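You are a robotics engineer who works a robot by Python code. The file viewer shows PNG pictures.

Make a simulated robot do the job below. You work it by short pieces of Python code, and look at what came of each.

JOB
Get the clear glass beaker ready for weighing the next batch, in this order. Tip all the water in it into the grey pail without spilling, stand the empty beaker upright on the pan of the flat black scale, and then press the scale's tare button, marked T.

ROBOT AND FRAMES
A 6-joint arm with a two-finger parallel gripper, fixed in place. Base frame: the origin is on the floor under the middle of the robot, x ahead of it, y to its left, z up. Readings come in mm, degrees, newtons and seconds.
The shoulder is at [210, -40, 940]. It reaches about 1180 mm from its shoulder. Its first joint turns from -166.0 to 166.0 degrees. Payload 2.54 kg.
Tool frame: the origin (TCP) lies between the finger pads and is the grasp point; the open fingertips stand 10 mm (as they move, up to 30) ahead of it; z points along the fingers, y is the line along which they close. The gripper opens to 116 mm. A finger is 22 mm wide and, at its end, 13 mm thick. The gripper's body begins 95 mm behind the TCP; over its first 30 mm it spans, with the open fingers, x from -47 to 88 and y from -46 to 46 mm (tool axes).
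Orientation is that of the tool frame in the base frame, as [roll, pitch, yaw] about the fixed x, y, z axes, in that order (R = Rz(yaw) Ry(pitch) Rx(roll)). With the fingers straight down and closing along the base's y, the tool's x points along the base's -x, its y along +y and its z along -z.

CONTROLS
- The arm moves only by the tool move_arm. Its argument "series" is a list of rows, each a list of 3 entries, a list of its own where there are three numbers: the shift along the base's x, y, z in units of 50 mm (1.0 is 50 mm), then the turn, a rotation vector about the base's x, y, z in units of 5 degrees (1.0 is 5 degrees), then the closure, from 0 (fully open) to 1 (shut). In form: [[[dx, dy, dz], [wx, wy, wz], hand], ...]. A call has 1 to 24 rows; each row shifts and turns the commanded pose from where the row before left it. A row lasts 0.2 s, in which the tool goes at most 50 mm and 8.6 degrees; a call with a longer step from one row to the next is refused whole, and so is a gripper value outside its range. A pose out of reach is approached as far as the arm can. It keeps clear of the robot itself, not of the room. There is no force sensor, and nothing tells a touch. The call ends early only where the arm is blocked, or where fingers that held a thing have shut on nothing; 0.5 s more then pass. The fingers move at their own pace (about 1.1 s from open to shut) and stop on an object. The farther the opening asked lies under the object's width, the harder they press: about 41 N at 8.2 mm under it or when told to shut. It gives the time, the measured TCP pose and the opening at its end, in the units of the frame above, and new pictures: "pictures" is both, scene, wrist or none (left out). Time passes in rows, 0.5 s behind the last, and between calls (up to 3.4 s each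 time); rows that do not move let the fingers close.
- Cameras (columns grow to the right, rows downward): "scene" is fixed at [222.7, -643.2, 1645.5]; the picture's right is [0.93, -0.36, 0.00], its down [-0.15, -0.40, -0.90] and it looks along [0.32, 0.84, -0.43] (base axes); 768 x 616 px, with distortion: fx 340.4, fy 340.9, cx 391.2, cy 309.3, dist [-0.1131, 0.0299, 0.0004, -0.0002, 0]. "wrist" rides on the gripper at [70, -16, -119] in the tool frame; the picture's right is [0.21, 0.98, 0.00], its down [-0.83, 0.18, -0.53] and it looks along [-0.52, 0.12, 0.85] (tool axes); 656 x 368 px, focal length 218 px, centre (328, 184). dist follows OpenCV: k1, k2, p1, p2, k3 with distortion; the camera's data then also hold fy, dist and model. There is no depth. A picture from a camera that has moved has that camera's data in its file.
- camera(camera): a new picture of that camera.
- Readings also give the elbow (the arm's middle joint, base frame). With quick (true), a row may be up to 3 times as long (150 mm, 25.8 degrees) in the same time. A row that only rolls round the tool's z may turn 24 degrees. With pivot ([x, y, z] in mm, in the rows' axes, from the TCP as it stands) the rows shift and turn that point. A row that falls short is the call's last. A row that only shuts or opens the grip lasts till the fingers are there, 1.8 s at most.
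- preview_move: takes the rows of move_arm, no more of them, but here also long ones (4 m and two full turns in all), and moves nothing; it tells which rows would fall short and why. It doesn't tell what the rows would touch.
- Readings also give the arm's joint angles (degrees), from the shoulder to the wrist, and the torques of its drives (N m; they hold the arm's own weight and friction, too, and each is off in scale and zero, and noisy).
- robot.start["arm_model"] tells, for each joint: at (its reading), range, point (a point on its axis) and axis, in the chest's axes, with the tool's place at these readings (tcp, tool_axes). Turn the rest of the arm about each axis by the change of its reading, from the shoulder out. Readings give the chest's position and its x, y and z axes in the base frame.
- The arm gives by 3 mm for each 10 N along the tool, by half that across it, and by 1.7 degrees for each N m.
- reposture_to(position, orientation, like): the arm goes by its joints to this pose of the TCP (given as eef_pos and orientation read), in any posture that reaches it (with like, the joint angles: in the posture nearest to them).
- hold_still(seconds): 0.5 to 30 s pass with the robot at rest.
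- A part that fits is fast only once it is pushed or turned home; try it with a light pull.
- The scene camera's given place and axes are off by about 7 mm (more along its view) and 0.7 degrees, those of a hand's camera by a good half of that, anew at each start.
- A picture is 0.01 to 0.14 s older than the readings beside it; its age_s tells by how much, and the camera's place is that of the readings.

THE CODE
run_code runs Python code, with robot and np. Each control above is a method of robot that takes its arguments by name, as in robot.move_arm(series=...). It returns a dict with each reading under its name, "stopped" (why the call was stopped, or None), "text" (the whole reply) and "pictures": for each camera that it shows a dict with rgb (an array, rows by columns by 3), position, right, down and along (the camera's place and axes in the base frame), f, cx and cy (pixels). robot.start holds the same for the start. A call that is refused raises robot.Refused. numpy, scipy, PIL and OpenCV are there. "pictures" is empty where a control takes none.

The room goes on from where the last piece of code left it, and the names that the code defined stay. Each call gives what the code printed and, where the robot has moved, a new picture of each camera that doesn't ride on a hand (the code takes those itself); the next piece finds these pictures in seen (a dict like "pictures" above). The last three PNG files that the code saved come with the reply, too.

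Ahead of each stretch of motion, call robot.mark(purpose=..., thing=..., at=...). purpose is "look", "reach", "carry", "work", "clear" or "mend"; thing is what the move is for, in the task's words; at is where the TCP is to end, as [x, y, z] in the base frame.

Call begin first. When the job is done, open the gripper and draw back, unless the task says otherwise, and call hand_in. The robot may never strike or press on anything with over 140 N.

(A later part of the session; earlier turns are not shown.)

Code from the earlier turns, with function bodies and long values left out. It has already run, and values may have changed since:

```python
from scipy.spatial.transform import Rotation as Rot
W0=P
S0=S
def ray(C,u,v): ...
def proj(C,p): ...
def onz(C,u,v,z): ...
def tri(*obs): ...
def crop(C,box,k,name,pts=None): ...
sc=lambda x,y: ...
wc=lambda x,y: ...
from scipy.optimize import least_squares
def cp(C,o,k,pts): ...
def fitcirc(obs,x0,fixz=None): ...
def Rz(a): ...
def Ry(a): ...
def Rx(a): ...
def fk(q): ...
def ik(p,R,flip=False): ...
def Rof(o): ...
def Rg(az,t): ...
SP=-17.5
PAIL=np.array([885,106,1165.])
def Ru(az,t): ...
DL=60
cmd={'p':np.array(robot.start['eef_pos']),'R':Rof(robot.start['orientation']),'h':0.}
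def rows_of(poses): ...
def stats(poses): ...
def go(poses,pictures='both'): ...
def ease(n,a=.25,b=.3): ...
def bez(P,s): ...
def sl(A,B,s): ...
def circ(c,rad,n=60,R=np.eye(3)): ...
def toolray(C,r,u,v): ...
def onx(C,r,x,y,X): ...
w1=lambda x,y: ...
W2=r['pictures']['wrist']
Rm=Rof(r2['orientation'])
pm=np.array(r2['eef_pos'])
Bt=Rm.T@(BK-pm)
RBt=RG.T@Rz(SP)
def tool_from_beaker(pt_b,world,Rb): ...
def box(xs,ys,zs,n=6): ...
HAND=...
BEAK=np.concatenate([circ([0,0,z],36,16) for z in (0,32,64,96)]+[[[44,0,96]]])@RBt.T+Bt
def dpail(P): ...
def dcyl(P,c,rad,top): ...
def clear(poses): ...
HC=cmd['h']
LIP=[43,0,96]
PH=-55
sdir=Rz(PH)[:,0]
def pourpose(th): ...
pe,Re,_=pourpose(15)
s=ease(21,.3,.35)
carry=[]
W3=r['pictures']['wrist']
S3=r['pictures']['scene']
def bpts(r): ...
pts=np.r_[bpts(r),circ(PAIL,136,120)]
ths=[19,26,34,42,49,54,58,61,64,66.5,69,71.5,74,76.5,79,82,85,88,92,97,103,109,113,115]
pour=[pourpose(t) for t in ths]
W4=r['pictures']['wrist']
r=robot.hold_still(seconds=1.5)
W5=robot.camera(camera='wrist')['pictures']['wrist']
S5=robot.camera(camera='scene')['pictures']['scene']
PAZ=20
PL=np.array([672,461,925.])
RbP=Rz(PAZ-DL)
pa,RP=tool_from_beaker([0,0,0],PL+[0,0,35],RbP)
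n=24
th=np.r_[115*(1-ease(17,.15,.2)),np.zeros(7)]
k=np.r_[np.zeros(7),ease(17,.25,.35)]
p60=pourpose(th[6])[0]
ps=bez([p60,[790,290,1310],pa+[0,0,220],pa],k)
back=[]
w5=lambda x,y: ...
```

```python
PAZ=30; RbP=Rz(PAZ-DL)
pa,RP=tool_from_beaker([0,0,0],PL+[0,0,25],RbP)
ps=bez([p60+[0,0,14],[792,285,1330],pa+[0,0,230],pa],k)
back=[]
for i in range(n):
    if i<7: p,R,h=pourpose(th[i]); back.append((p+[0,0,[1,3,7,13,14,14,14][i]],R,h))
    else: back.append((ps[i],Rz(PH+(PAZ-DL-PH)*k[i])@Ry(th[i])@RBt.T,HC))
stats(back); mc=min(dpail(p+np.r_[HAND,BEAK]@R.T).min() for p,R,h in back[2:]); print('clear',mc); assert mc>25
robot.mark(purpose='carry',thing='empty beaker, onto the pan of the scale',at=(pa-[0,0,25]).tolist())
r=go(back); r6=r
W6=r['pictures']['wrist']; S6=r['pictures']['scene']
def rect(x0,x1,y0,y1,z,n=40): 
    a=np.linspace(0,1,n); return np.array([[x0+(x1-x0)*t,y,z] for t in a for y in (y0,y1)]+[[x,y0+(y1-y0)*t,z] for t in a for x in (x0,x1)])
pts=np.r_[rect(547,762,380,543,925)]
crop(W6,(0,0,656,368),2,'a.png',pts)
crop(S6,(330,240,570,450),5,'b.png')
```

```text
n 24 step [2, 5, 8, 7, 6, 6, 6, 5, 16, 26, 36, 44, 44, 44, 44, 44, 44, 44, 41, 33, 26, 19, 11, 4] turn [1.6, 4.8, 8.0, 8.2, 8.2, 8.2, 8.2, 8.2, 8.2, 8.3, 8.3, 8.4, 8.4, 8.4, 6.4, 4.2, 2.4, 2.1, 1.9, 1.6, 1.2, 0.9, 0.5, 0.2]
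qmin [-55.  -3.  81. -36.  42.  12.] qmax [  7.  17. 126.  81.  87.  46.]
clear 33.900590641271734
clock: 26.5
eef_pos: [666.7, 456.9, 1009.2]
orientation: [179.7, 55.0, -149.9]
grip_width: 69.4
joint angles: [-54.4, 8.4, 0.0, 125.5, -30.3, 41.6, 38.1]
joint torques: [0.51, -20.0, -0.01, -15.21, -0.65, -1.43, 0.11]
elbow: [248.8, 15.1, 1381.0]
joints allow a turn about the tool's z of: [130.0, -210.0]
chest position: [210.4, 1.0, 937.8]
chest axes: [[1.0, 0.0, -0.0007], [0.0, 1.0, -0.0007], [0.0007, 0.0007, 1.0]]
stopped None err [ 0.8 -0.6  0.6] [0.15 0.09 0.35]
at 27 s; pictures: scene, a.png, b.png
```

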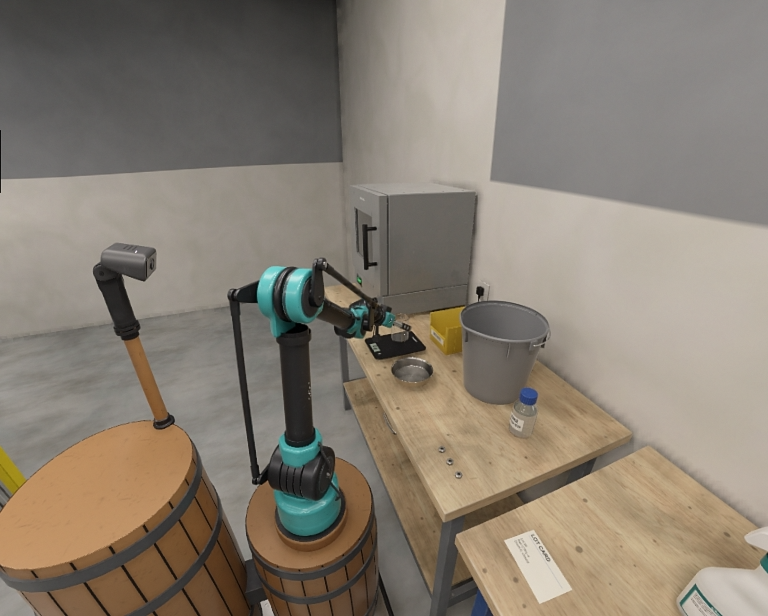

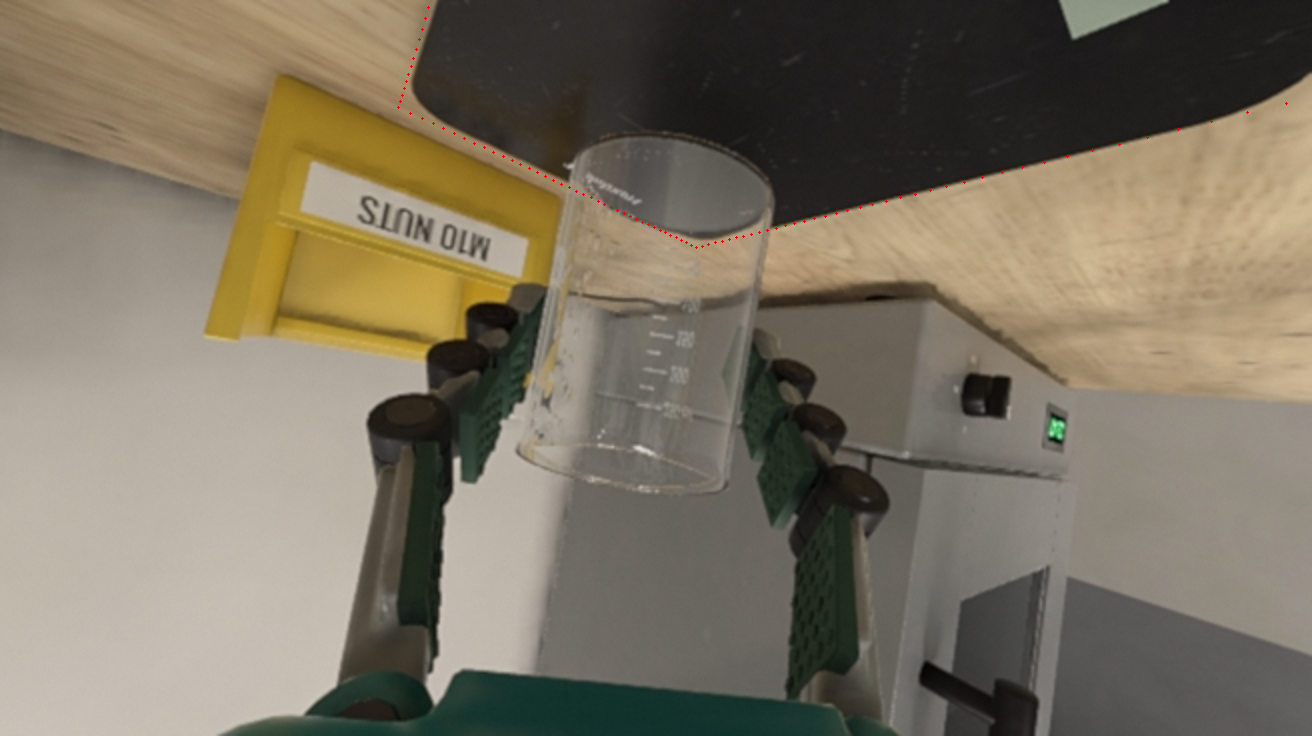

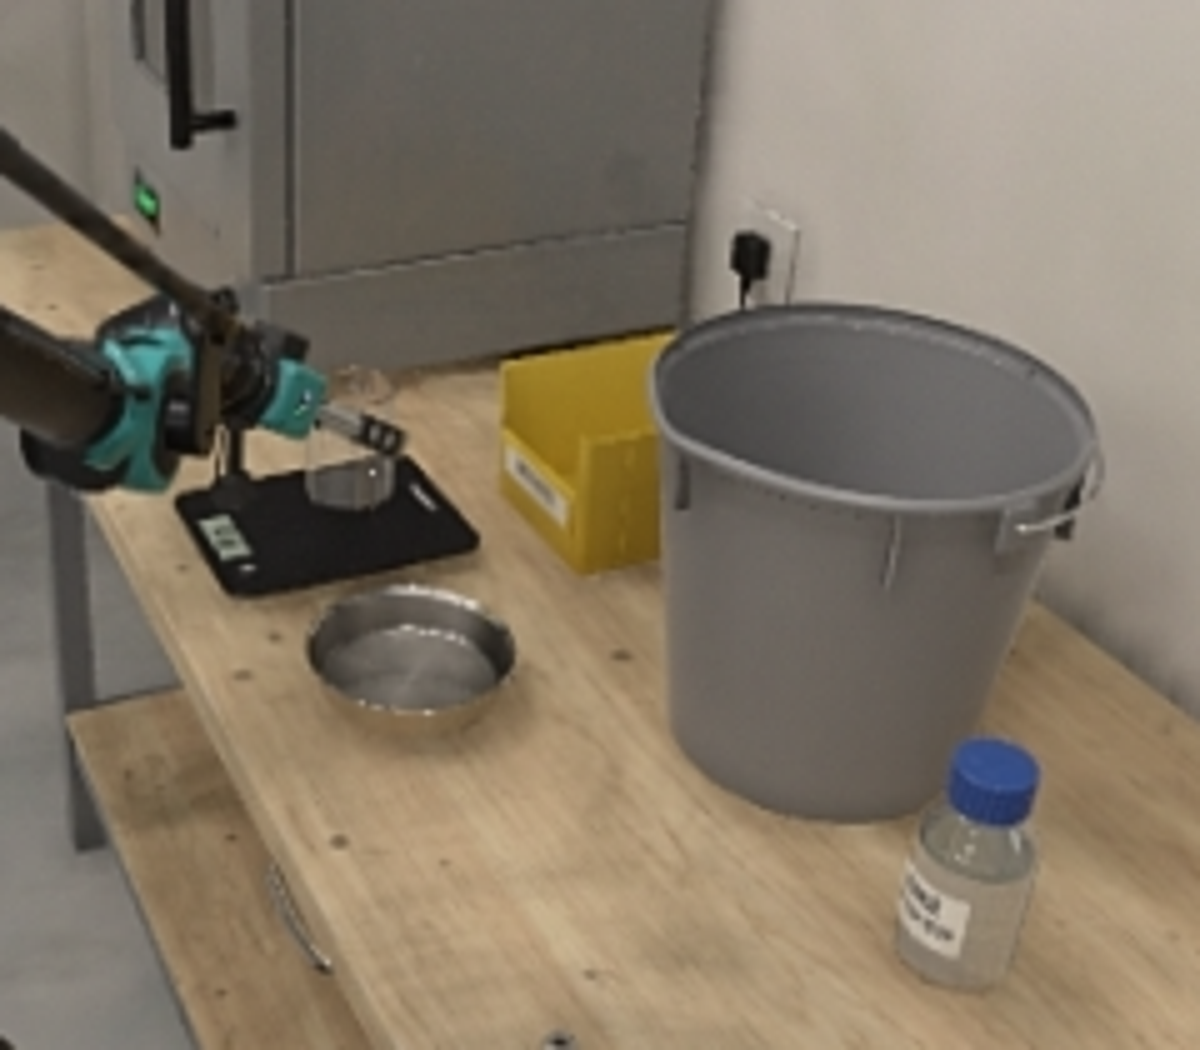

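```python
def adj(C,x):
    A=np.c_[C['right'],C['down'],C['along']]; A2=A@Rot.from_rotvec(x[3:6],degrees=True).as_matrix()
    E=dict(C); E['position']=C['position']+A@x[:3]; E['right'],E['down'],E['along']=A2.T; return E
h2=lambda C,x,y:(C,(x+.5)/2-.5,(y+.5)/2-.5)
c0=lambda x,y:cp(W0,(335,120),10,[(x,y)])[0]
tracks={'nut1':[sc(474,819),wc(344,207),w1(1066,130)],'nut2':[sc(439,766),wc(379,214),w1(1059,187)],'nut3':[sc(407,716),wc(412,221),w1(1053,229)],
'knot':[sc(600,771),cp(W0,(120,130),10,[(595,73)])[0],w1(800,171),h2(W2,886,215)],
'farcorner':[sc(1170,655),w1(351,222),h2(W2,286,247)],'corner':[sc(420,980),wc(273,128)],
'oc':[(S0,649,446.5),w1(288,197),h2(W2,203,219)],
'lcd':[c0(668,348),h2(W6,1073,40)],'bin1':[sc(424,231),h2(W6,205,334)],'plug':[sc(560,85),wc(750,590),h2(W3,924,224)],
'knob':[sc(137,125),wc(958,407),h2(W6,987,396),h2(W2,1005,457)],'green':[sc(77,42),wc(1117,443),h2(W6,1056,428)]}
names=list(tracks); X0=np.array([tri(*tracks[k_])[0] for k_ in names])
edges={'y0':[c0(318,235),c0(245,450),c0(172,680),h2(W6,436,2),h2(W6,416,66),sc(200,351),sc(320,325)],
'y1':[c0(840,325),c0(730,555),c0(630,770),h2(W6,800,221),h2(W6,1000,172),h2(W6,1200,125),sc(130,270),sc(260,243),h2(W5,265,2),h2(W5,345,100)],
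'x1':[c0(220,755),c0(540,815),h2(W6,450,119),h2(W6,550,170),sc(300,255),sc(337,302)],
'x0':[c0(430,168),c0(800,253),sc(106,296),sc(135,345)]}
sil=[h2(W6,570,180),h2(W6,526,410),h2(W6,771,225),h2(W6,731,470)]
basepts=[h2(W6,585,147),h2(W6,620,133),h2(W6,665,133),h2(W6,715,146),h2(W6,755,170)]
R6=Rof(r6['orientation']); p6=np.array(r6['eef_pos']); ax_t=Rm.T@[0,0,1.]
def res(x):
    cam=lambda C:adj(C,x[6:12] if 'dist' in C else x[:6])
    out=list(x[:3]/4)+list(x[3:6]/.4)+list(x[6:9]/7)+list(x[9:12]/.7)
    X=x[21:].reshape(-1,3)
    for k_,p in zip(names,X):
        for C,u,v in tracks[k_]: out+=list((proj(cam(C),p)[0]-[u,v])/.6)
        if k_ in('knot','farcorner','corner'): out.append((p[2]-x[17])/.5)
    for k_,val,i in (('x0',x[12],0),('x1',x[13],0),('y0',x[14],1),('y1',x[15],1)):
        for C,u,v in edges[k_]:
            E=cam(C); p=onz(E,u,v,x[16]); p[i]=val; q=p.copy(); q[1-i]+=5; a,b=proj(E,[p,q]); t=(b-a)/np.linalg.norm(b-a); d=np.array([u,v])-a; out.append((t[0]*d[1]-t[1]*d[0])/.6)
    b=p6+R6@np.array([x[18],0,x[19]]); a=R6@ax_t
    for C,u,v in sil:
        o,d=ray(cam(C),u,v); nn=np.cross(d,a); out.append((abs((o-b)@nn)/np.linalg.norm(nn)-x[20])/.4)
    for C,u,v in basepts:
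        o,d=ray(cam(C),u,v); p=o+d*((b-o)@a)/(d@a); out.append((np.linalg.norm(p-b)-x[20]+1)/1.5)
    out.append((x[20]-35.2)/.5); out.append(((pm+Rm@np.array([x[18],0,x[19]]))[2]-x[17])/.5)
    return np.array(out)
x0=np.r_[np.zeros(12),547,762,380,543,925,905,44,39.4,35,X0.ravel()]
o=least_squares(res,x0,loss='soft_l1'); xs=o.x; sd=np.sqrt(np.diag(np.linalg.inv(o.jac.T@o.jac)))
print(xs[:12].round(2)); print(xs[12:21].round(1),sd[12:21].round(1)); print(np.abs(o.fun).max(),o.fun.std())
print('beaker base now',p6+R6@np.array([xs[18],0,xs[19]]))
print('T',onz(adj(W0,xs[:6]),*c0(413,250)[1:],xs[16]),onz(adj(S0,xs[6:12]),*sc(158,334)[1:],xs[16]))
```

```text
[ 3.2  -1.29 -1.77  0.38  0.22 -0.07 -0.2  -1.08 -5.49 -0.2  -0.43  0.06]
[542.7 757.4 382.8 550.8 918.  900.6  46.5  43.4  35.1] [1.9 2.2 1.1 1.8 1.5 1.2 1.4 2.6 0.4]
2.638874843911718 0.7263840861506166
beaker base now [674.28814677 461.56157336 946.18695448]
T [567.4596183  413.9814421  918.02196397] [569.57134237 421.83195067 918.02196397]
at 27 s; pictures: none, as the robot has not moved
```

```python
pd=cmd['p']+[-2,3,-28.3]
robot.mark(purpose='carry',thing='empty beaker, onto the pan of the scale',at=pd.tolist())
path=[(cmd['p']+(pd-cmd['p'])*k_,RP,HC) for k_ in (.15,.42,.66,.83,.94,1)]
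r=go(path); r7=r
W7=r['pictures']['wrist']; S7=r['pictures']['scene']
crop(W7,(0,0,656,368),2,'a.png')
crop(S7,(350,300,440,375),12,'b.png')
```

```text
clock: 27.9
eef_pos: [665.1, 459.7, 981.8]
orientation: [180.0, 55.2, -149.7]
grip_width: 69.4
joint angles: [-54.9, 10.9, 0.0, 130.0, -31.0, 41.7, 38.8]
joint torques: [-0.61, -19.62, 0.0, -13.37, -0.08, -0.78, 0.2]
elbow: [258.5, 28.4, 1375.0]
joints allow a turn about the tool's z of: [130.0, -210.0]
chest position: [210.4, 1.0, 937.8]
chest axes: [[1.0, 0.0, -0.0006], [0.0, 1.0, -0.0007], [0.0006, 0.0007, 1.0]]
stopped None err [ 1.2 -0.8  1.5] [ 0.1  -0.17  0.3 ]
at 28 s; pictures: scene, a.png, b.png
```

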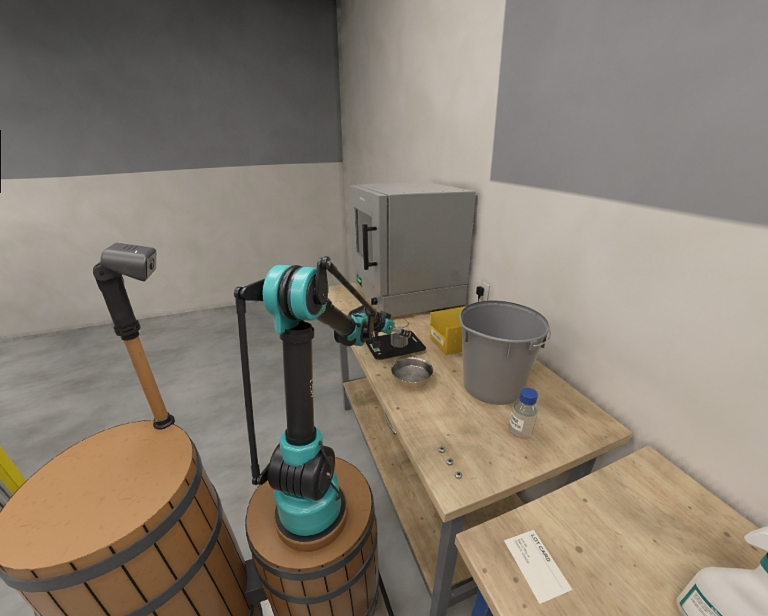

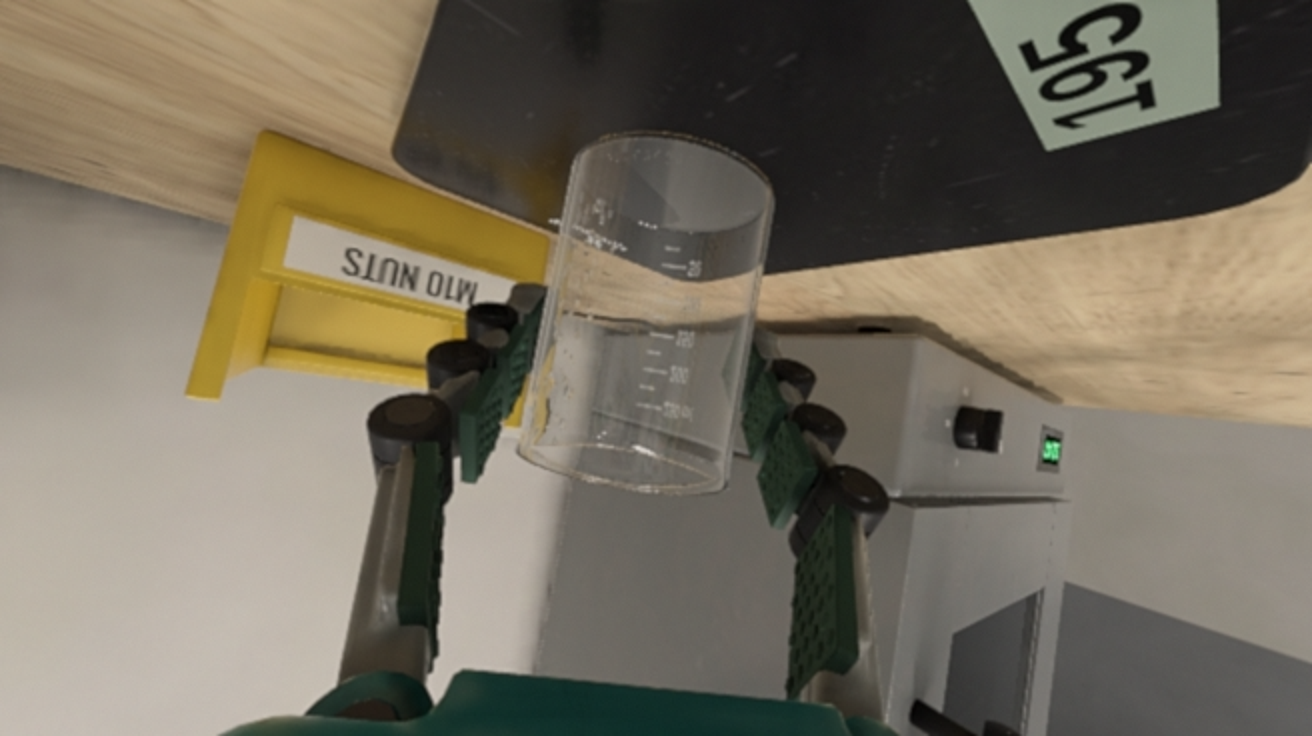

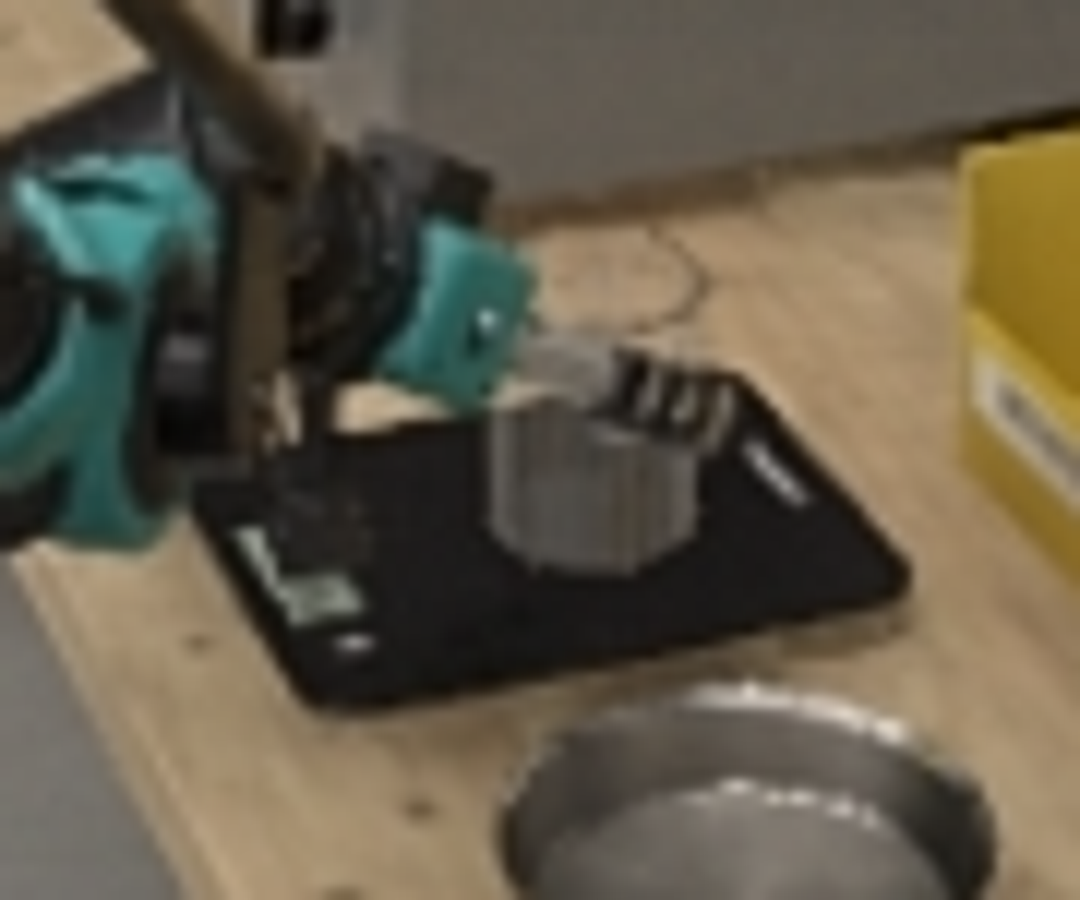

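```python
TB=np.array([568,416,918.]); RT=Ru(PAZ,90); HOV=TB+[0,0,62]
BC=np.array(r7['eef_pos'])+Rof(r7['orientation'])@np.array([xs[18],0,xs[19]]); print(BC)
ho=1-98/116; p0=cmd['p'].copy(); z=RP[:,2]
s=ease(15,.2,.4)
ps=bez([p0,p0-75*z,p0-135*z+[0,5,0],HOV+[0,0,45],HOV],s)
tl=np.r_[np.zeros(5),ease(10,.25,.25)]
path=[(p,Ru(PAZ,35+55*t),ho if i<8 else 1.) for i,(p,t) in enumerate(zip(ps,tl))]
stats(path)
for p,R,h in path:
    F=box((-13,13),(-60,60),(-95,30),9) if h==1 else np.r_[box((-13,13),(-75,-49),(-95,20)),box((-13,13),(49,75),(-95,20))]
    H=p+np.r_[F,box((-47,88),(-50,50),(-165,-95))]@R.T
    print(p.round(0),round(h,2),'beaker %.0f'%dcyl(H,BC,37,1015).min(),'zmin %.0f'%H[:,2].min())
print(robot.preview_move(series=rows_of(path))['text'])
```

```text
[672.97685803 464.30286419 918.81807488]
n 15 step [3, 8, 13, 16, 16, 16, 16, 16, 15, 14, 12, 9, 6, 4, 1] turn [0.0, 0.0, 0.0, 0.0, 0.0, 1.4, 4.3, 7.2, 7.2, 7.2, 7.2, 7.2, 7.2, 4.3, 1.4]
qmin [-58.  -1. 112. -33.  42.  22.] qmax [-52.  15. 130.  -0.  90.  42.]
[662. 459. 982.] 0.16 beaker 11 zmin 960
[657. 456. 986.] 0.16 beaker 11 zmin 964
[647. 451. 994.] 0.16 beaker 11 zmin 972
[ 636.  445. 1003.] 0.16 beaker 14 zmin 980
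[ 625.  439. 1011.] 0.16 beaker 19 zmin 989
[ 613.  433. 1019.] 0.16 beaker 27 zmin 997
[ 600.  427. 1027.] 0.16 beaker 37 zmin 1004
[ 587.  421. 1031.] 0.16 beaker 49 zmin 1008
[ 574.  416. 1026.] 1.0 beaker 45 zmin 994
[ 569.  416. 1012.] 1.0 beaker 52 zmin 980
[ 568.  416. 1001.] 1.0 beaker 55 zmin 968
[568. 416. 992.] 1.0 beaker 59 zmin 960
[568. 416. 985.] 1.0 beaker 62 zmin 954
[568. 416. 981.] 1.0 beaker 64 zmin 951
[568. 416. 980.] 1.0 beaker 65 zmin 950
every row is in reach
at 28 s; pictures: scene
```

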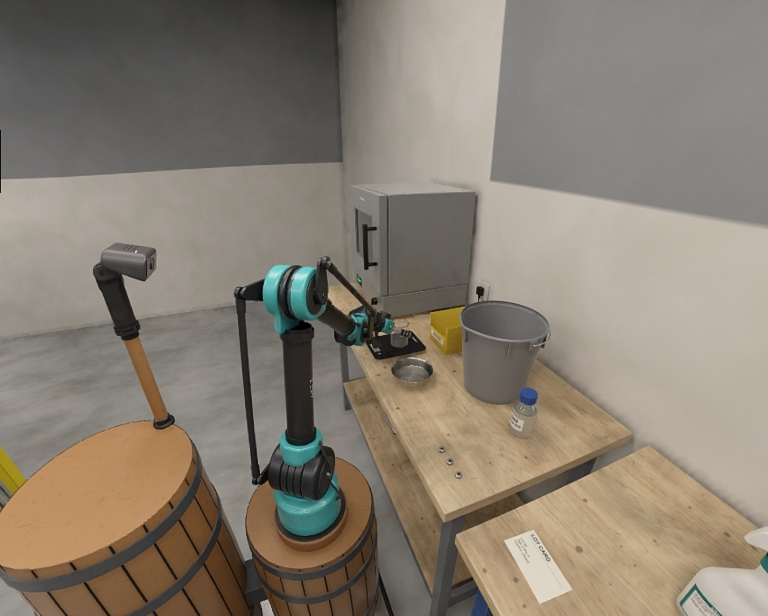

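```python
robot.mark(purpose='clear',thing='empty beaker on the scale',at=p0.tolist())
r=go([(p0,RP,ho)],pictures='wrist'); crop(r['pictures']['wrist'],(0,0,656,368),1,'c.png')
assert r['grip_width']>90
robot.mark(purpose='reach',thing="scale's tare button, marked T",at=HOV.tolist())
r=go(path); r8=r
W8=r['pictures']['wrist']; S8=r['pictures']['scene']
crop(adj(W8,xs[:6]),(0,0,656,368),2,'a.png',np.r_[circ(TB,10,24),rect(*xs[12:17])])
crop(S8,(350,300,440,375),12,'b.png')
```

```text
clock: 29.1
eef_pos: [664.1, 458.9, 980.1]
orientation: [-179.8, 55.1, -149.7]
grip_width: 98.4
joint angles: [-54.9, 11.0, 0.0, 130.1, -31.1, 41.8, 38.9]
joint torques: [0.71, -20.57, 0.03, -14.3, -0.52, -1.23, 0.07]
elbow: [257.5, 30.6, 1378.2]
joints allow a turn about the tool's z of: [130.0, -210.0]
chest position: [210.4, 1.0, 937.8]
chest axes: [[1.0, 0.0, -0.0007], [0.0, 1.0, -0.0008], [0.0007, 0.0008, 1.0]]
stopped None err [ 0.2 -1.6 -0.2] [-0.05 -0.14  0.14]
clock: 32.4
eef_pos: [568.9, 417.5, 982.8]
orientation: [179.8, 0.0, -150.0]
grip_width: 0.0
joint angles: [-51.8, 14.4, 0.0, 111.3, 0.2, 89.8, 21.8]
joint torques: [0.5, -23.61, -0.05, -15.18, 0.12, 0.08, 0.08]
elbow: [277.3, 46.2, 1371.6]
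joints allow a turn about the tool's z of: [150.0, -190.0]
chest position: [210.5, 1.2, 937.7]
chest axes: [[1.0, 0.0, -0.0007], [0.0, 1.0, -0.0009], [0.0007, 0.0009, 1.0]]
stopped None err [0.9 1.5 2.8] [ 0.17  0.1  -0.  ]
at 32 s; pictures: scene, c.png, a.png, b.png
```

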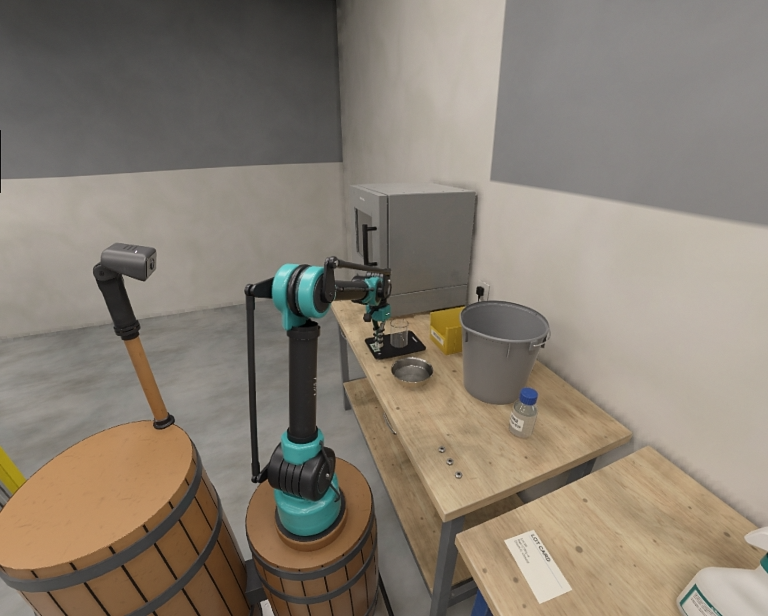

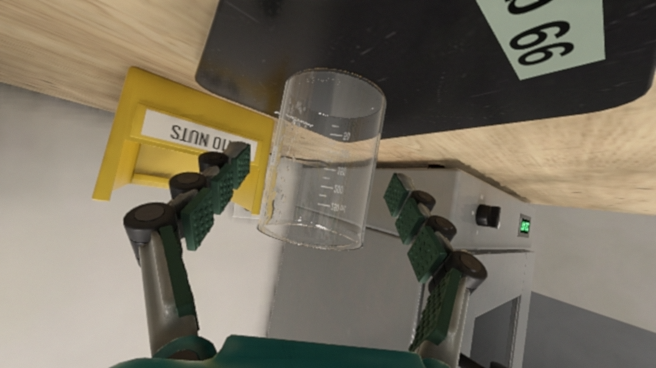

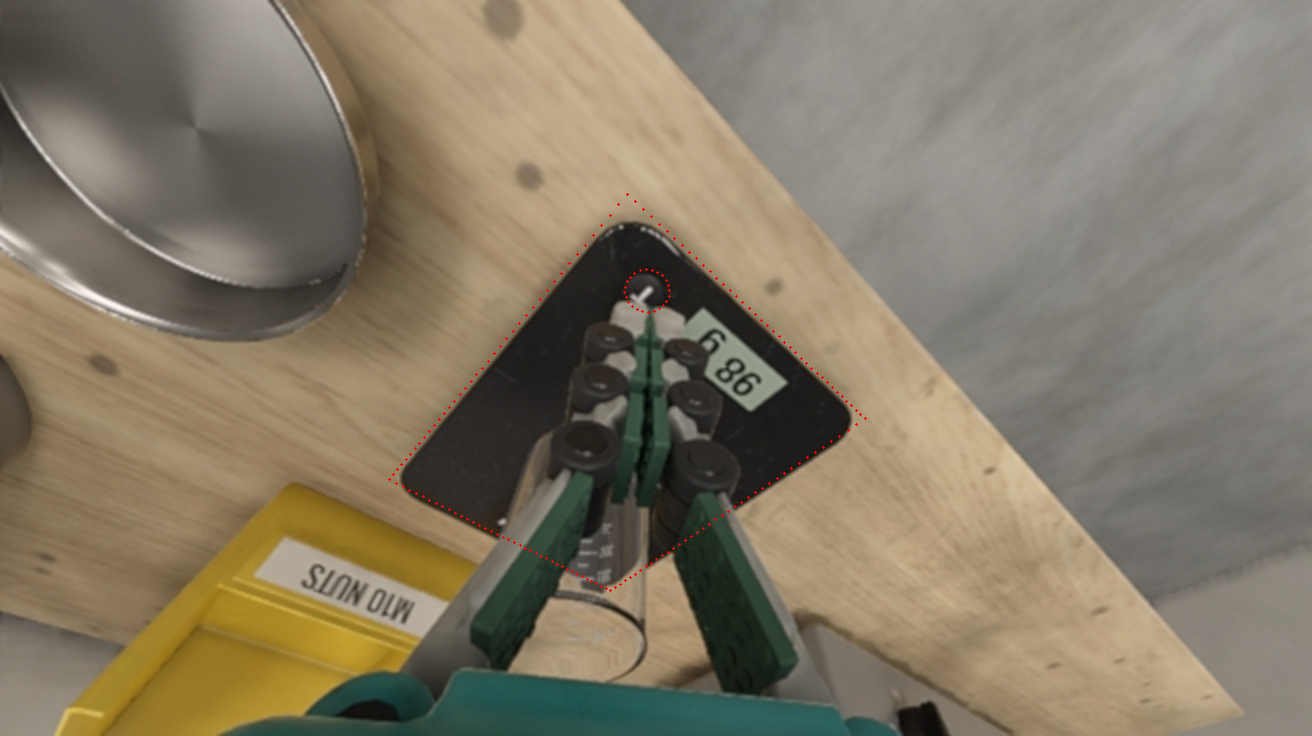

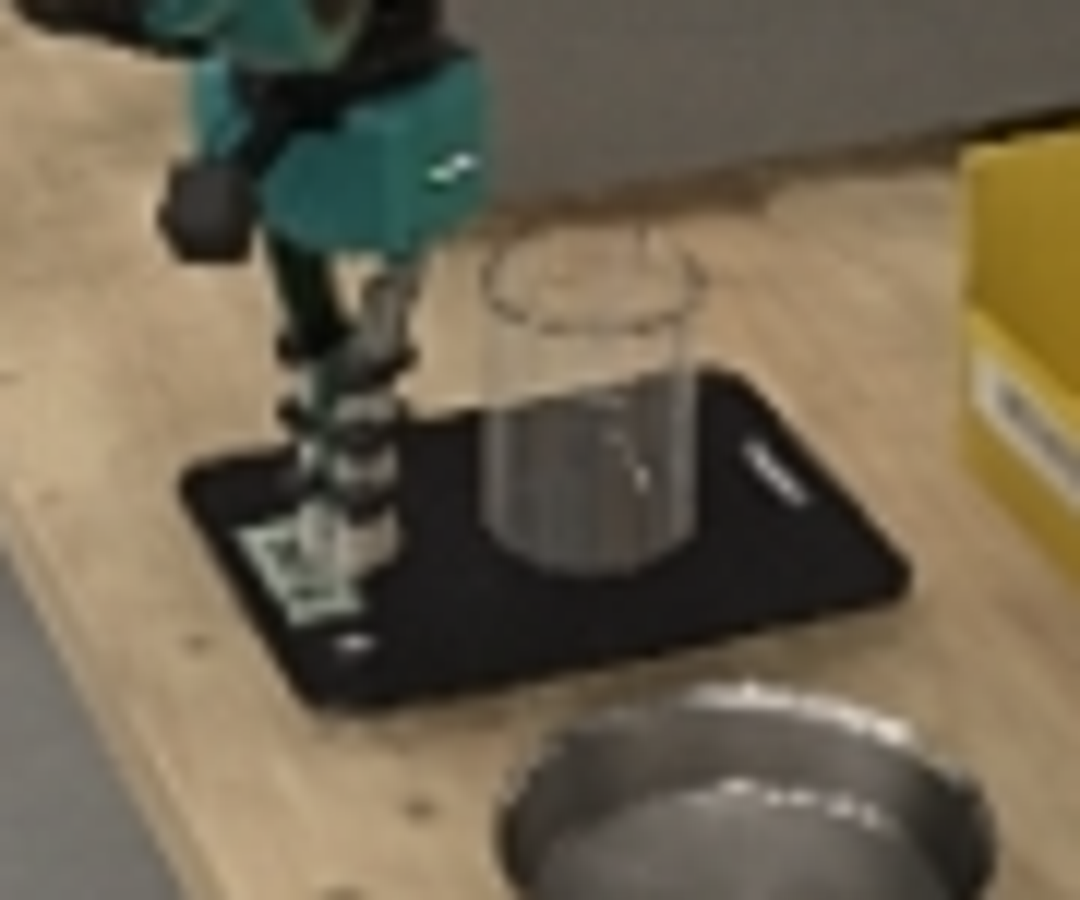

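```python
crop(W8,(290,110,370,185),12,'a.png')
A8=adj(W8,xs[:6])
for z_ in (917,919,921): print(onz(A8,*h2(W8,645,293)[1:],z_))
print('tip',onx(A8,r8,652,306,11),onx(A8,r8,652,306,10),onx(A8,r8,619,301,11),onx(A8,r8,683,315,11))
print('open',onx(adj(W0,xs[:6]),robot.start,464,293,11),onx(adj(W0,xs[:6]),robot.start,819,364,11),onx(adj(W0,xs[:6]),robot.start,464,351,-11),onx(adj(W0,xs[:6]),robot.start,796,410,-11))
print('lcd',tri(h2(A8,752,411),h2(adj(W6,xs[:6]),1073,40),h2(adj(W7,xs[:6]),1046,151)))
```

```text
[569.52905568 416.28715702 917.        ]
[568.90106246 415.7660821  919.        ]
[568.27306924 415.24500719 921.        ]
tip [11.  -0.6 27.7] [10.  -0.3 30. ] [ 11.  -12.6  26.1] [11.  11.  25.4]
open [ 11.  -57.9   3.1] [11.  55.8  2.5] [-11.  -58.9   5.5] [-11.   57.8   6.5]
lcd (array([580. , 502.2, 917.3]), [0.8, 1.0, 0.5])
at 32 s; pictures: a.png
```

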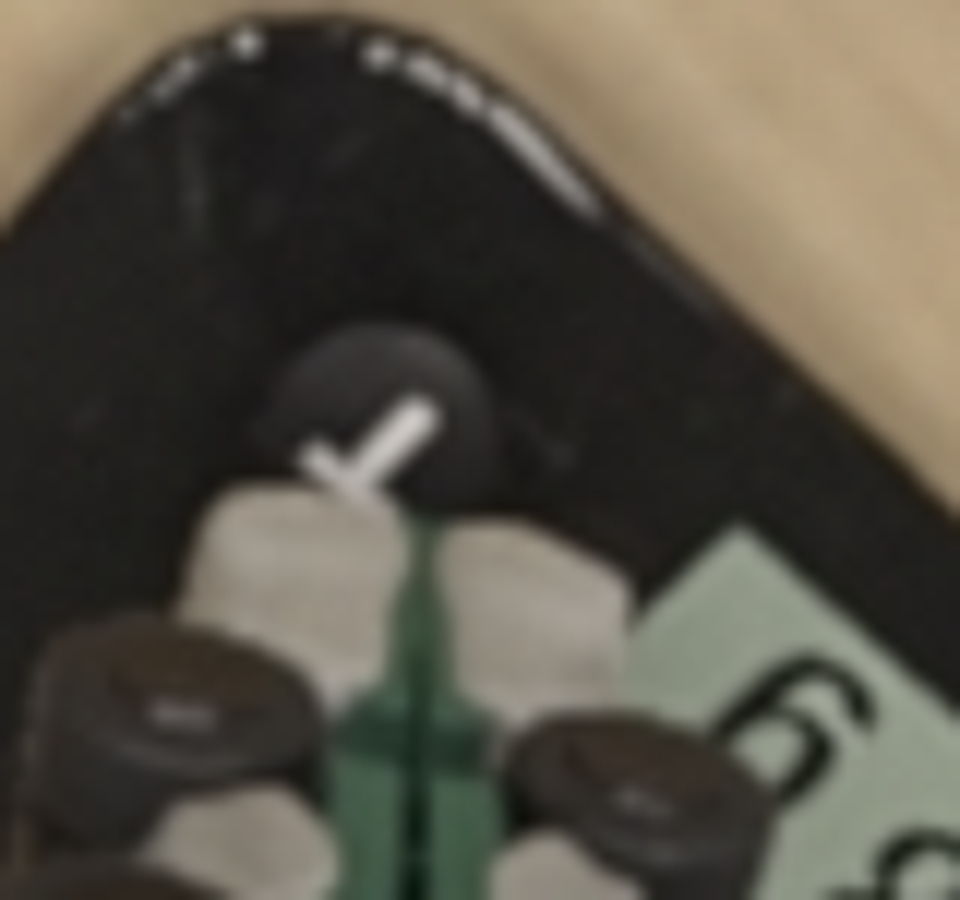

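```python
zp=944.5
robot.mark(purpose='work',thing="press the scale's tare button, marked T",at=[568.5,415.5,zp])
r=go([(np.array([568.5,415.5,z_]),RT,1.) for z_ in (975,966,958,952,948,zp)],pictures='wrist'); r9=r
W9=r['pictures']['wrist']
r=go([(np.array([568.5,415.5,z_]),RT,1.) for z_ in (950,961,970)]); r10=r
W10=r['pictures']['wrist']
crop(W9,(190,70,490,320),3,'a.png'); crop(W10,(190,70,490,320),3,'b.png')
```

```text
clock: 34.0
eef_pos: [568.5, 415.2, 946.4]
orientation: [179.8, 0.0, -150.0]
grip_width: 0.0
joint angles: [-51.7, 16.3, 0.0, 116.4, 0.2, 89.8, 21.7]
joint torques: [0.39, -23.51, -0.05, -13.87, -0.15, -0.05, 0.12]
elbow: [285.5, 59.4, 1366.6]
joints allow a turn about the tool's z of: [150.0, -190.0]
chest position: [210.4, 1.1, 937.8]
chest axes: [[1.0, 0.0, -0.0006], [0.0, 1.0, -0.0009], [0.0006, 0.0009, 1.0]]
stopped None err [ 0.  -0.3  1.9] [ 0.17  0.1  -0.  ]
clock: 34.9
eef_pos: [570.6, 416.2, 970.2]
orientation: [179.8, 0.0, -150.0]
grip_width: 0.0
joint angles: [-51.7, 14.9, 0.0, 112.9, 0.2, 89.8, 21.6]
joint torques: [0.0, -22.61, 0.0, -14.72, -0.07, 0.04, 0.16]
elbow: [278.4, 50.7, 1368.8]
joints allow a turn about the tool's z of: [150.0, -190.0]
chest position: [210.5, 1.1, 937.8]
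chest axes: [[1.0, 0.0, -0.0007], [0.0, 1.0, -0.0009], [0.0007, 0.0009, 1.0]]
stopped None err [2.1 0.7 0.2] [ 0.17  0.1  -0.  ]
at 35 s; pictures: scene, a.png, b.png
```

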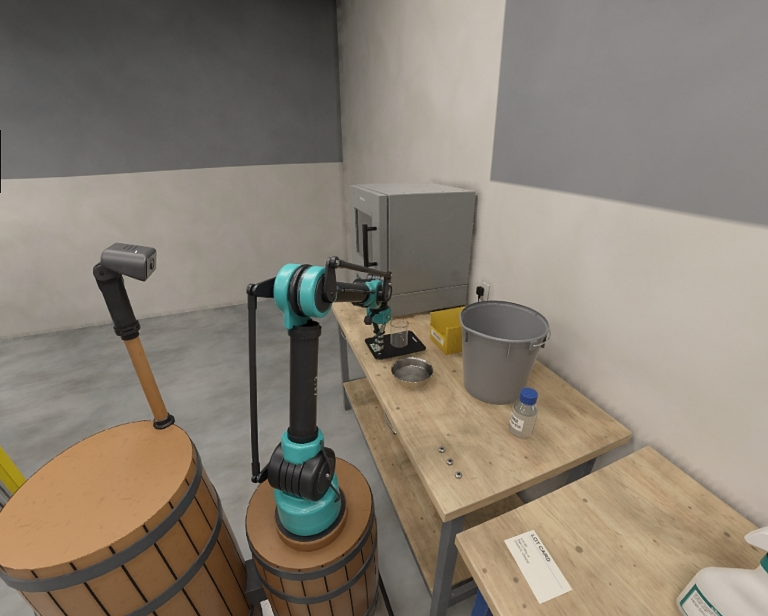

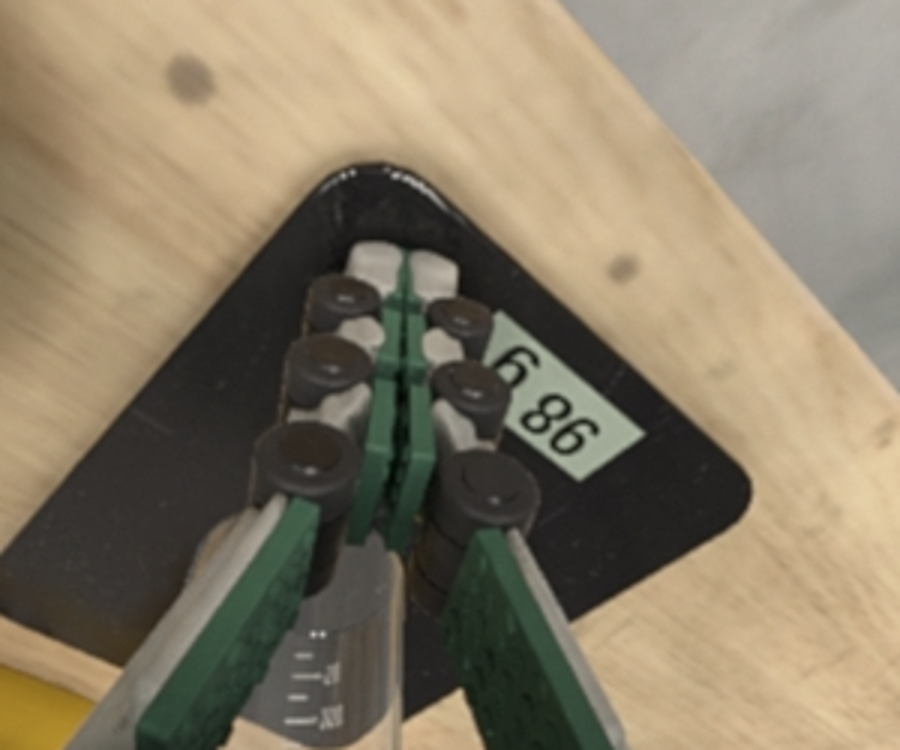

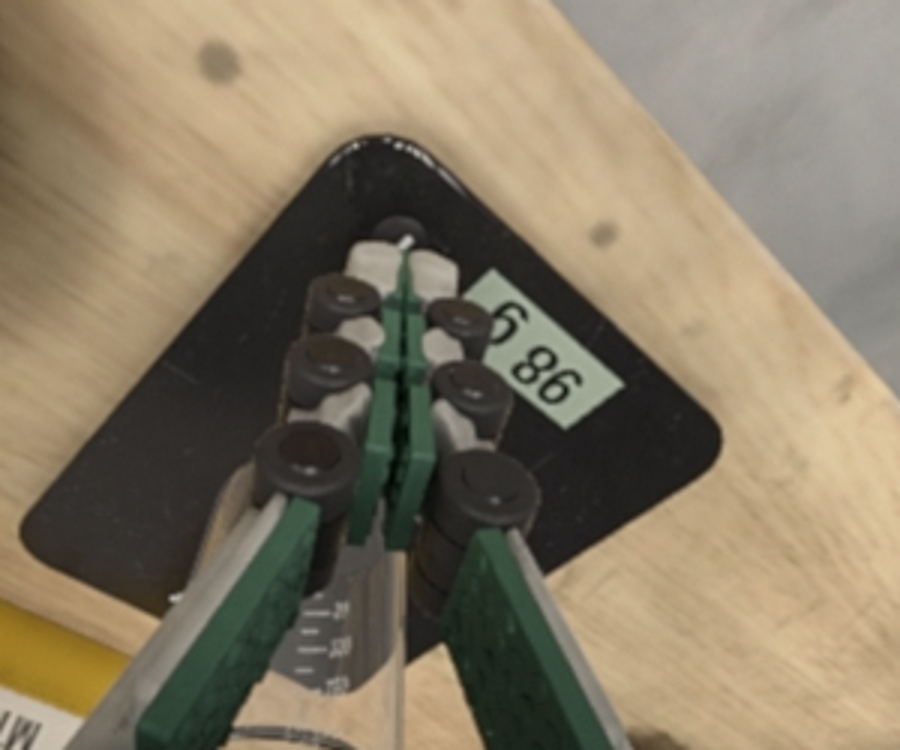

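```python
W11=robot.camera(camera='wrist')['pictures']['wrist']; crop(W11,(190,70,490,320),3,'a.png')
```

```text
at 35 s; pictures: a.png
```

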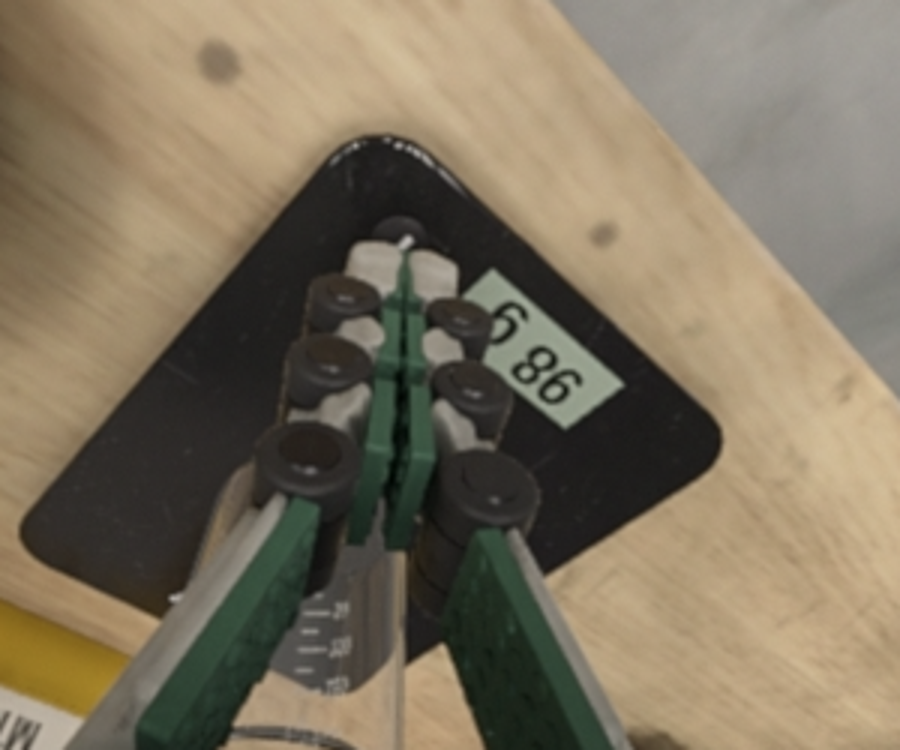

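```python
zp=940.5
robot.mark(purpose='work',thing="press the scale's tare button, marked T",at=[568.5,415.5,zp])
r=go([(np.array([568.5,415.5,z_]),RT,1.) for z_ in (964,955,948,943.5,zp)],pictures='wrist')
while r['joint torques'][3]>-12.6 and zp>936 and not r['stopped']:
    zp-=2.5; r=go([(np.array([568.5,415.5,zp]),RT,1.)],pictures='wrist')
W9=r['pictures']['wrist']
r=go([(np.array([568.5,415.5,z_]),RT,1.) for z_ in (947,960,970)]); r10=r
W10=r['pictures']['wrist']
crop(W9,(190,70,490,320),3,'a.png'); crop(W10,(190,70,490,320),3,'b.png')
```

```text
clock: 36.1
eef_pos: [569.9, 415.7, 945.0]
orientation: [179.7, 0.1, -150.0]
grip_width: 0.0
joint angles: [-51.6, 16.3, 0.0, 116.5, 0.2, 89.8, 21.6]
joint torques: [0.48, -21.68, 0.03, -10.31, -0.16, 0.03, 0.17]
elbow: [288.4, 58.6, 1368.6]
joints allow a turn about the tool's z of: [150.0, -190.0]
chest position: [210.2, 1.0, 937.8]
chest axes: [[1.0, 0.0, -0.0005], [0.0, 1.0, -0.0007], [0.0005, 0.0007, 1.0]]
stopped None err [1.4 0.2 4.5] [0.31 0.06 0.  ]
clock: 36.5
eef_pos: [569.9, 415.8, 944.8]
orientation: [179.8, 0.2, -150.0]
grip_width: 0.0
joint angles: [-51.7, 16.3, 0.0, 116.5, 0.1, 89.7, 21.7]
joint torques: [-0.73, -21.45, -0.15, -7.24, 0.34, 0.59, 0.17]
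elbow: [288.4, 58.6, 1368.6]
joints allow a turn about the tool's z of: [150.0, -190.0]
chest position: [210.2, 0.7, 937.9]
chest axes: [[1.0, 0.0, -0.0004], [0.0, 1.0, -0.0004], [0.0004, 0.0004, 1.0]]
stopped None err [1.4 0.3 6.8] [ 0.27 -0.07  0.  ]
clock: 36.9
eef_pos: [569.9, 415.7, 944.7]
orientation: [179.8, 0.3, -150.0]
grip_width: 0.0
joint angles: [-51.7, 16.3, 0.0, 116.5, 0.1, 89.6, 21.6]
joint torques: [-0.22, -22.21, 0.0, -4.27, 0.4, 1.52, 0.08]
elbow: [288.4, 58.6, 1368.6]
joints allow a turn about the tool's z of: [150.0, -190.0]
chest position: [210.2, 0.7, 937.9]
chest axes: [[1.0, 0.0, -0.0003], [0.0, 1.0, -0.0004], [0.0003, 0.0004, 1.0]]
stopped None err [1.4 0.2 9.2] [ 0.32 -0.16  0.  ]
clock: 38.0
eef_pos: [567.2, 415.3, 969.1]
orientation: [179.9, 0.0, -149.9]
grip_width: 0.0
joint angles: [-51.7, 14.8, 0.0, 113.1, 0.2, 89.8, 21.7]
joint torques: [0.85, -23.05, -0.11, -15.11, 0.02, -0.05, 0.09]
elbow: [283.8, 49.9, 1370.0]
joints allow a turn about the tool's z of: [150.0, -190.0]
chest position: [210.4, 1.1, 937.8]
chest axes: [[1.0, 0.0, -0.0007], [0.0, 1.0, -0.0009], [0.0007, 0.0009, 1.0]]
stopped None err [-1.3 -0.2 -0.9] [0.09 0.05 0.1 ]
at 38 s; pictures: scene, a.png, b.png
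```

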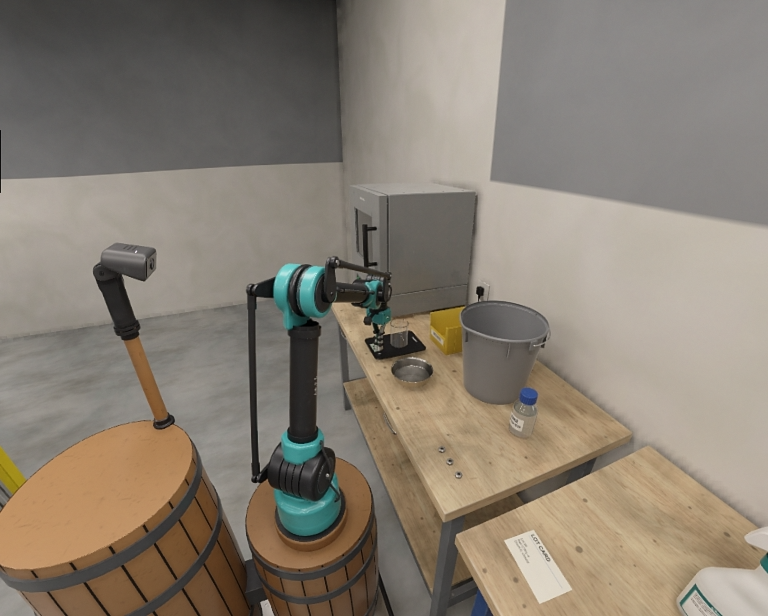

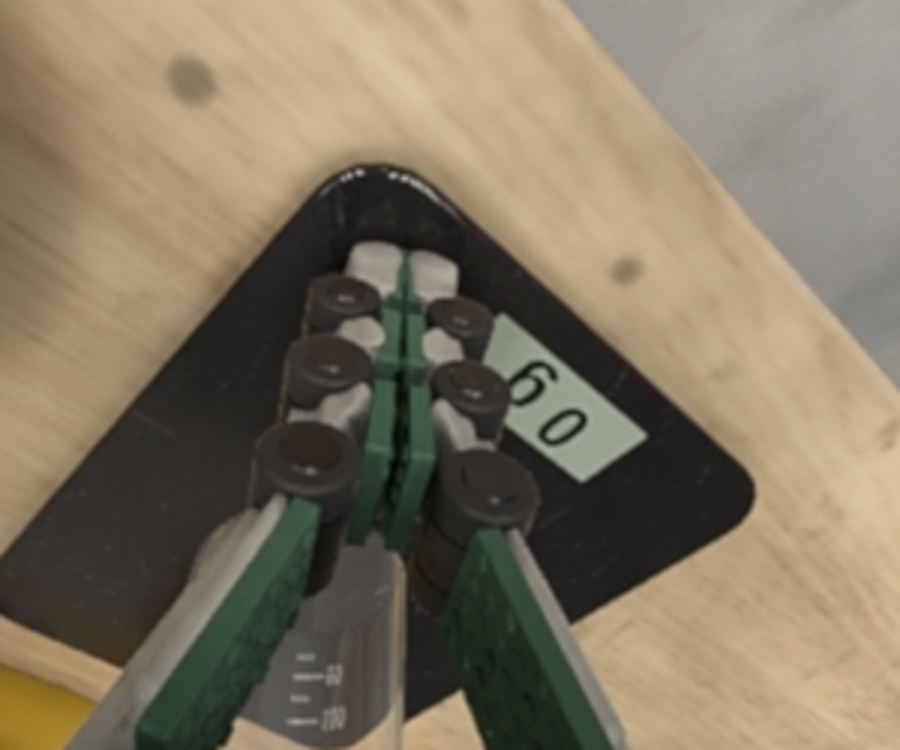

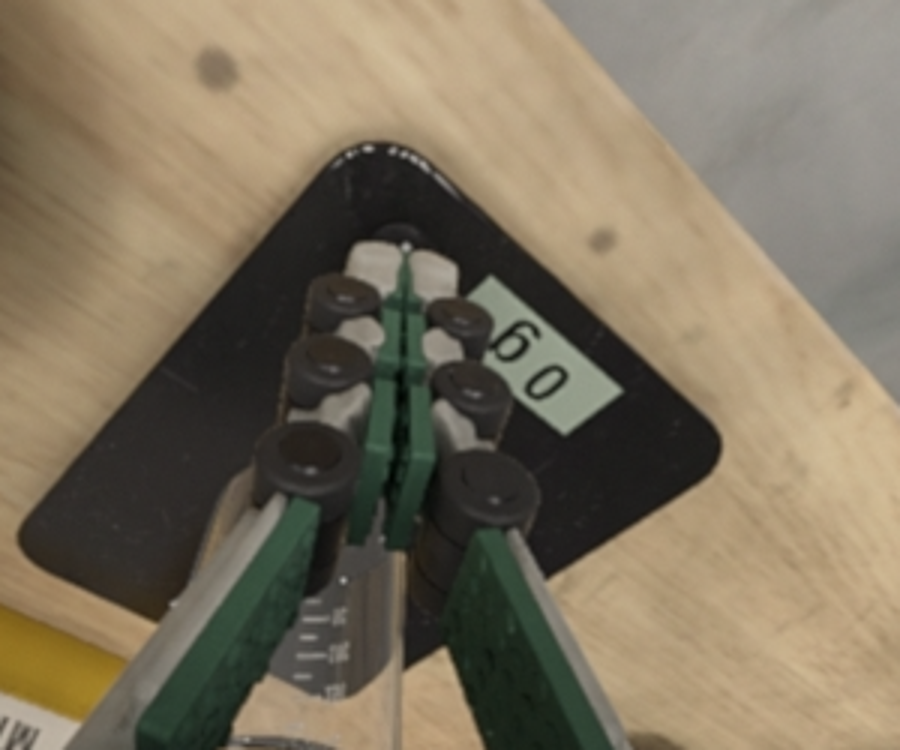

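```python
pe=np.array([535,385,1110.])
robot.mark(purpose='clear',thing='scale and beaker',at=pe.tolist())
s=ease(7,.3,.4)
r=go([(cmd['p']+(pe-cmd['p'])*k_,RT,1. if i<1 else 0.) for i,k_ in enumerate(s)])
Wf=r['pictures']['wrist']; Sf=r['pictures']['scene']
crop(Wf,(0,0,656,368),2,'a.png'); crop(Sf,(340,270,640,520),4,'b.png')
```

```text
clock: 40.0
eef_pos: [537.6, 385.6, 1111.6]
orientation: [179.8, -0.1, -150.0]
grip_width: 116.0
joint angles: [-52.4, 5.3, 0.0, 93.6, 0.1, 90.1, 22.3]
joint torques: [-0.04, -19.56, -0.03, -15.6, 0.0, 0.12, 0.14]
elbow: [235.5, -7.2, 1383.8]
joints allow a turn about the tool's z of: [150.0, -190.0]
chest position: [210.4, 1.0, 937.8]
chest axes: [[1.0, 0.0, -0.0007], [0.0, 1.0, -0.0007], [0.0007, 0.0007, 1.0]]
stopped None err [2.6 0.6 1.6] [ 0.12  0.19 -0.  ]
at 40 s; pictures: scene, a.png, b.png
```

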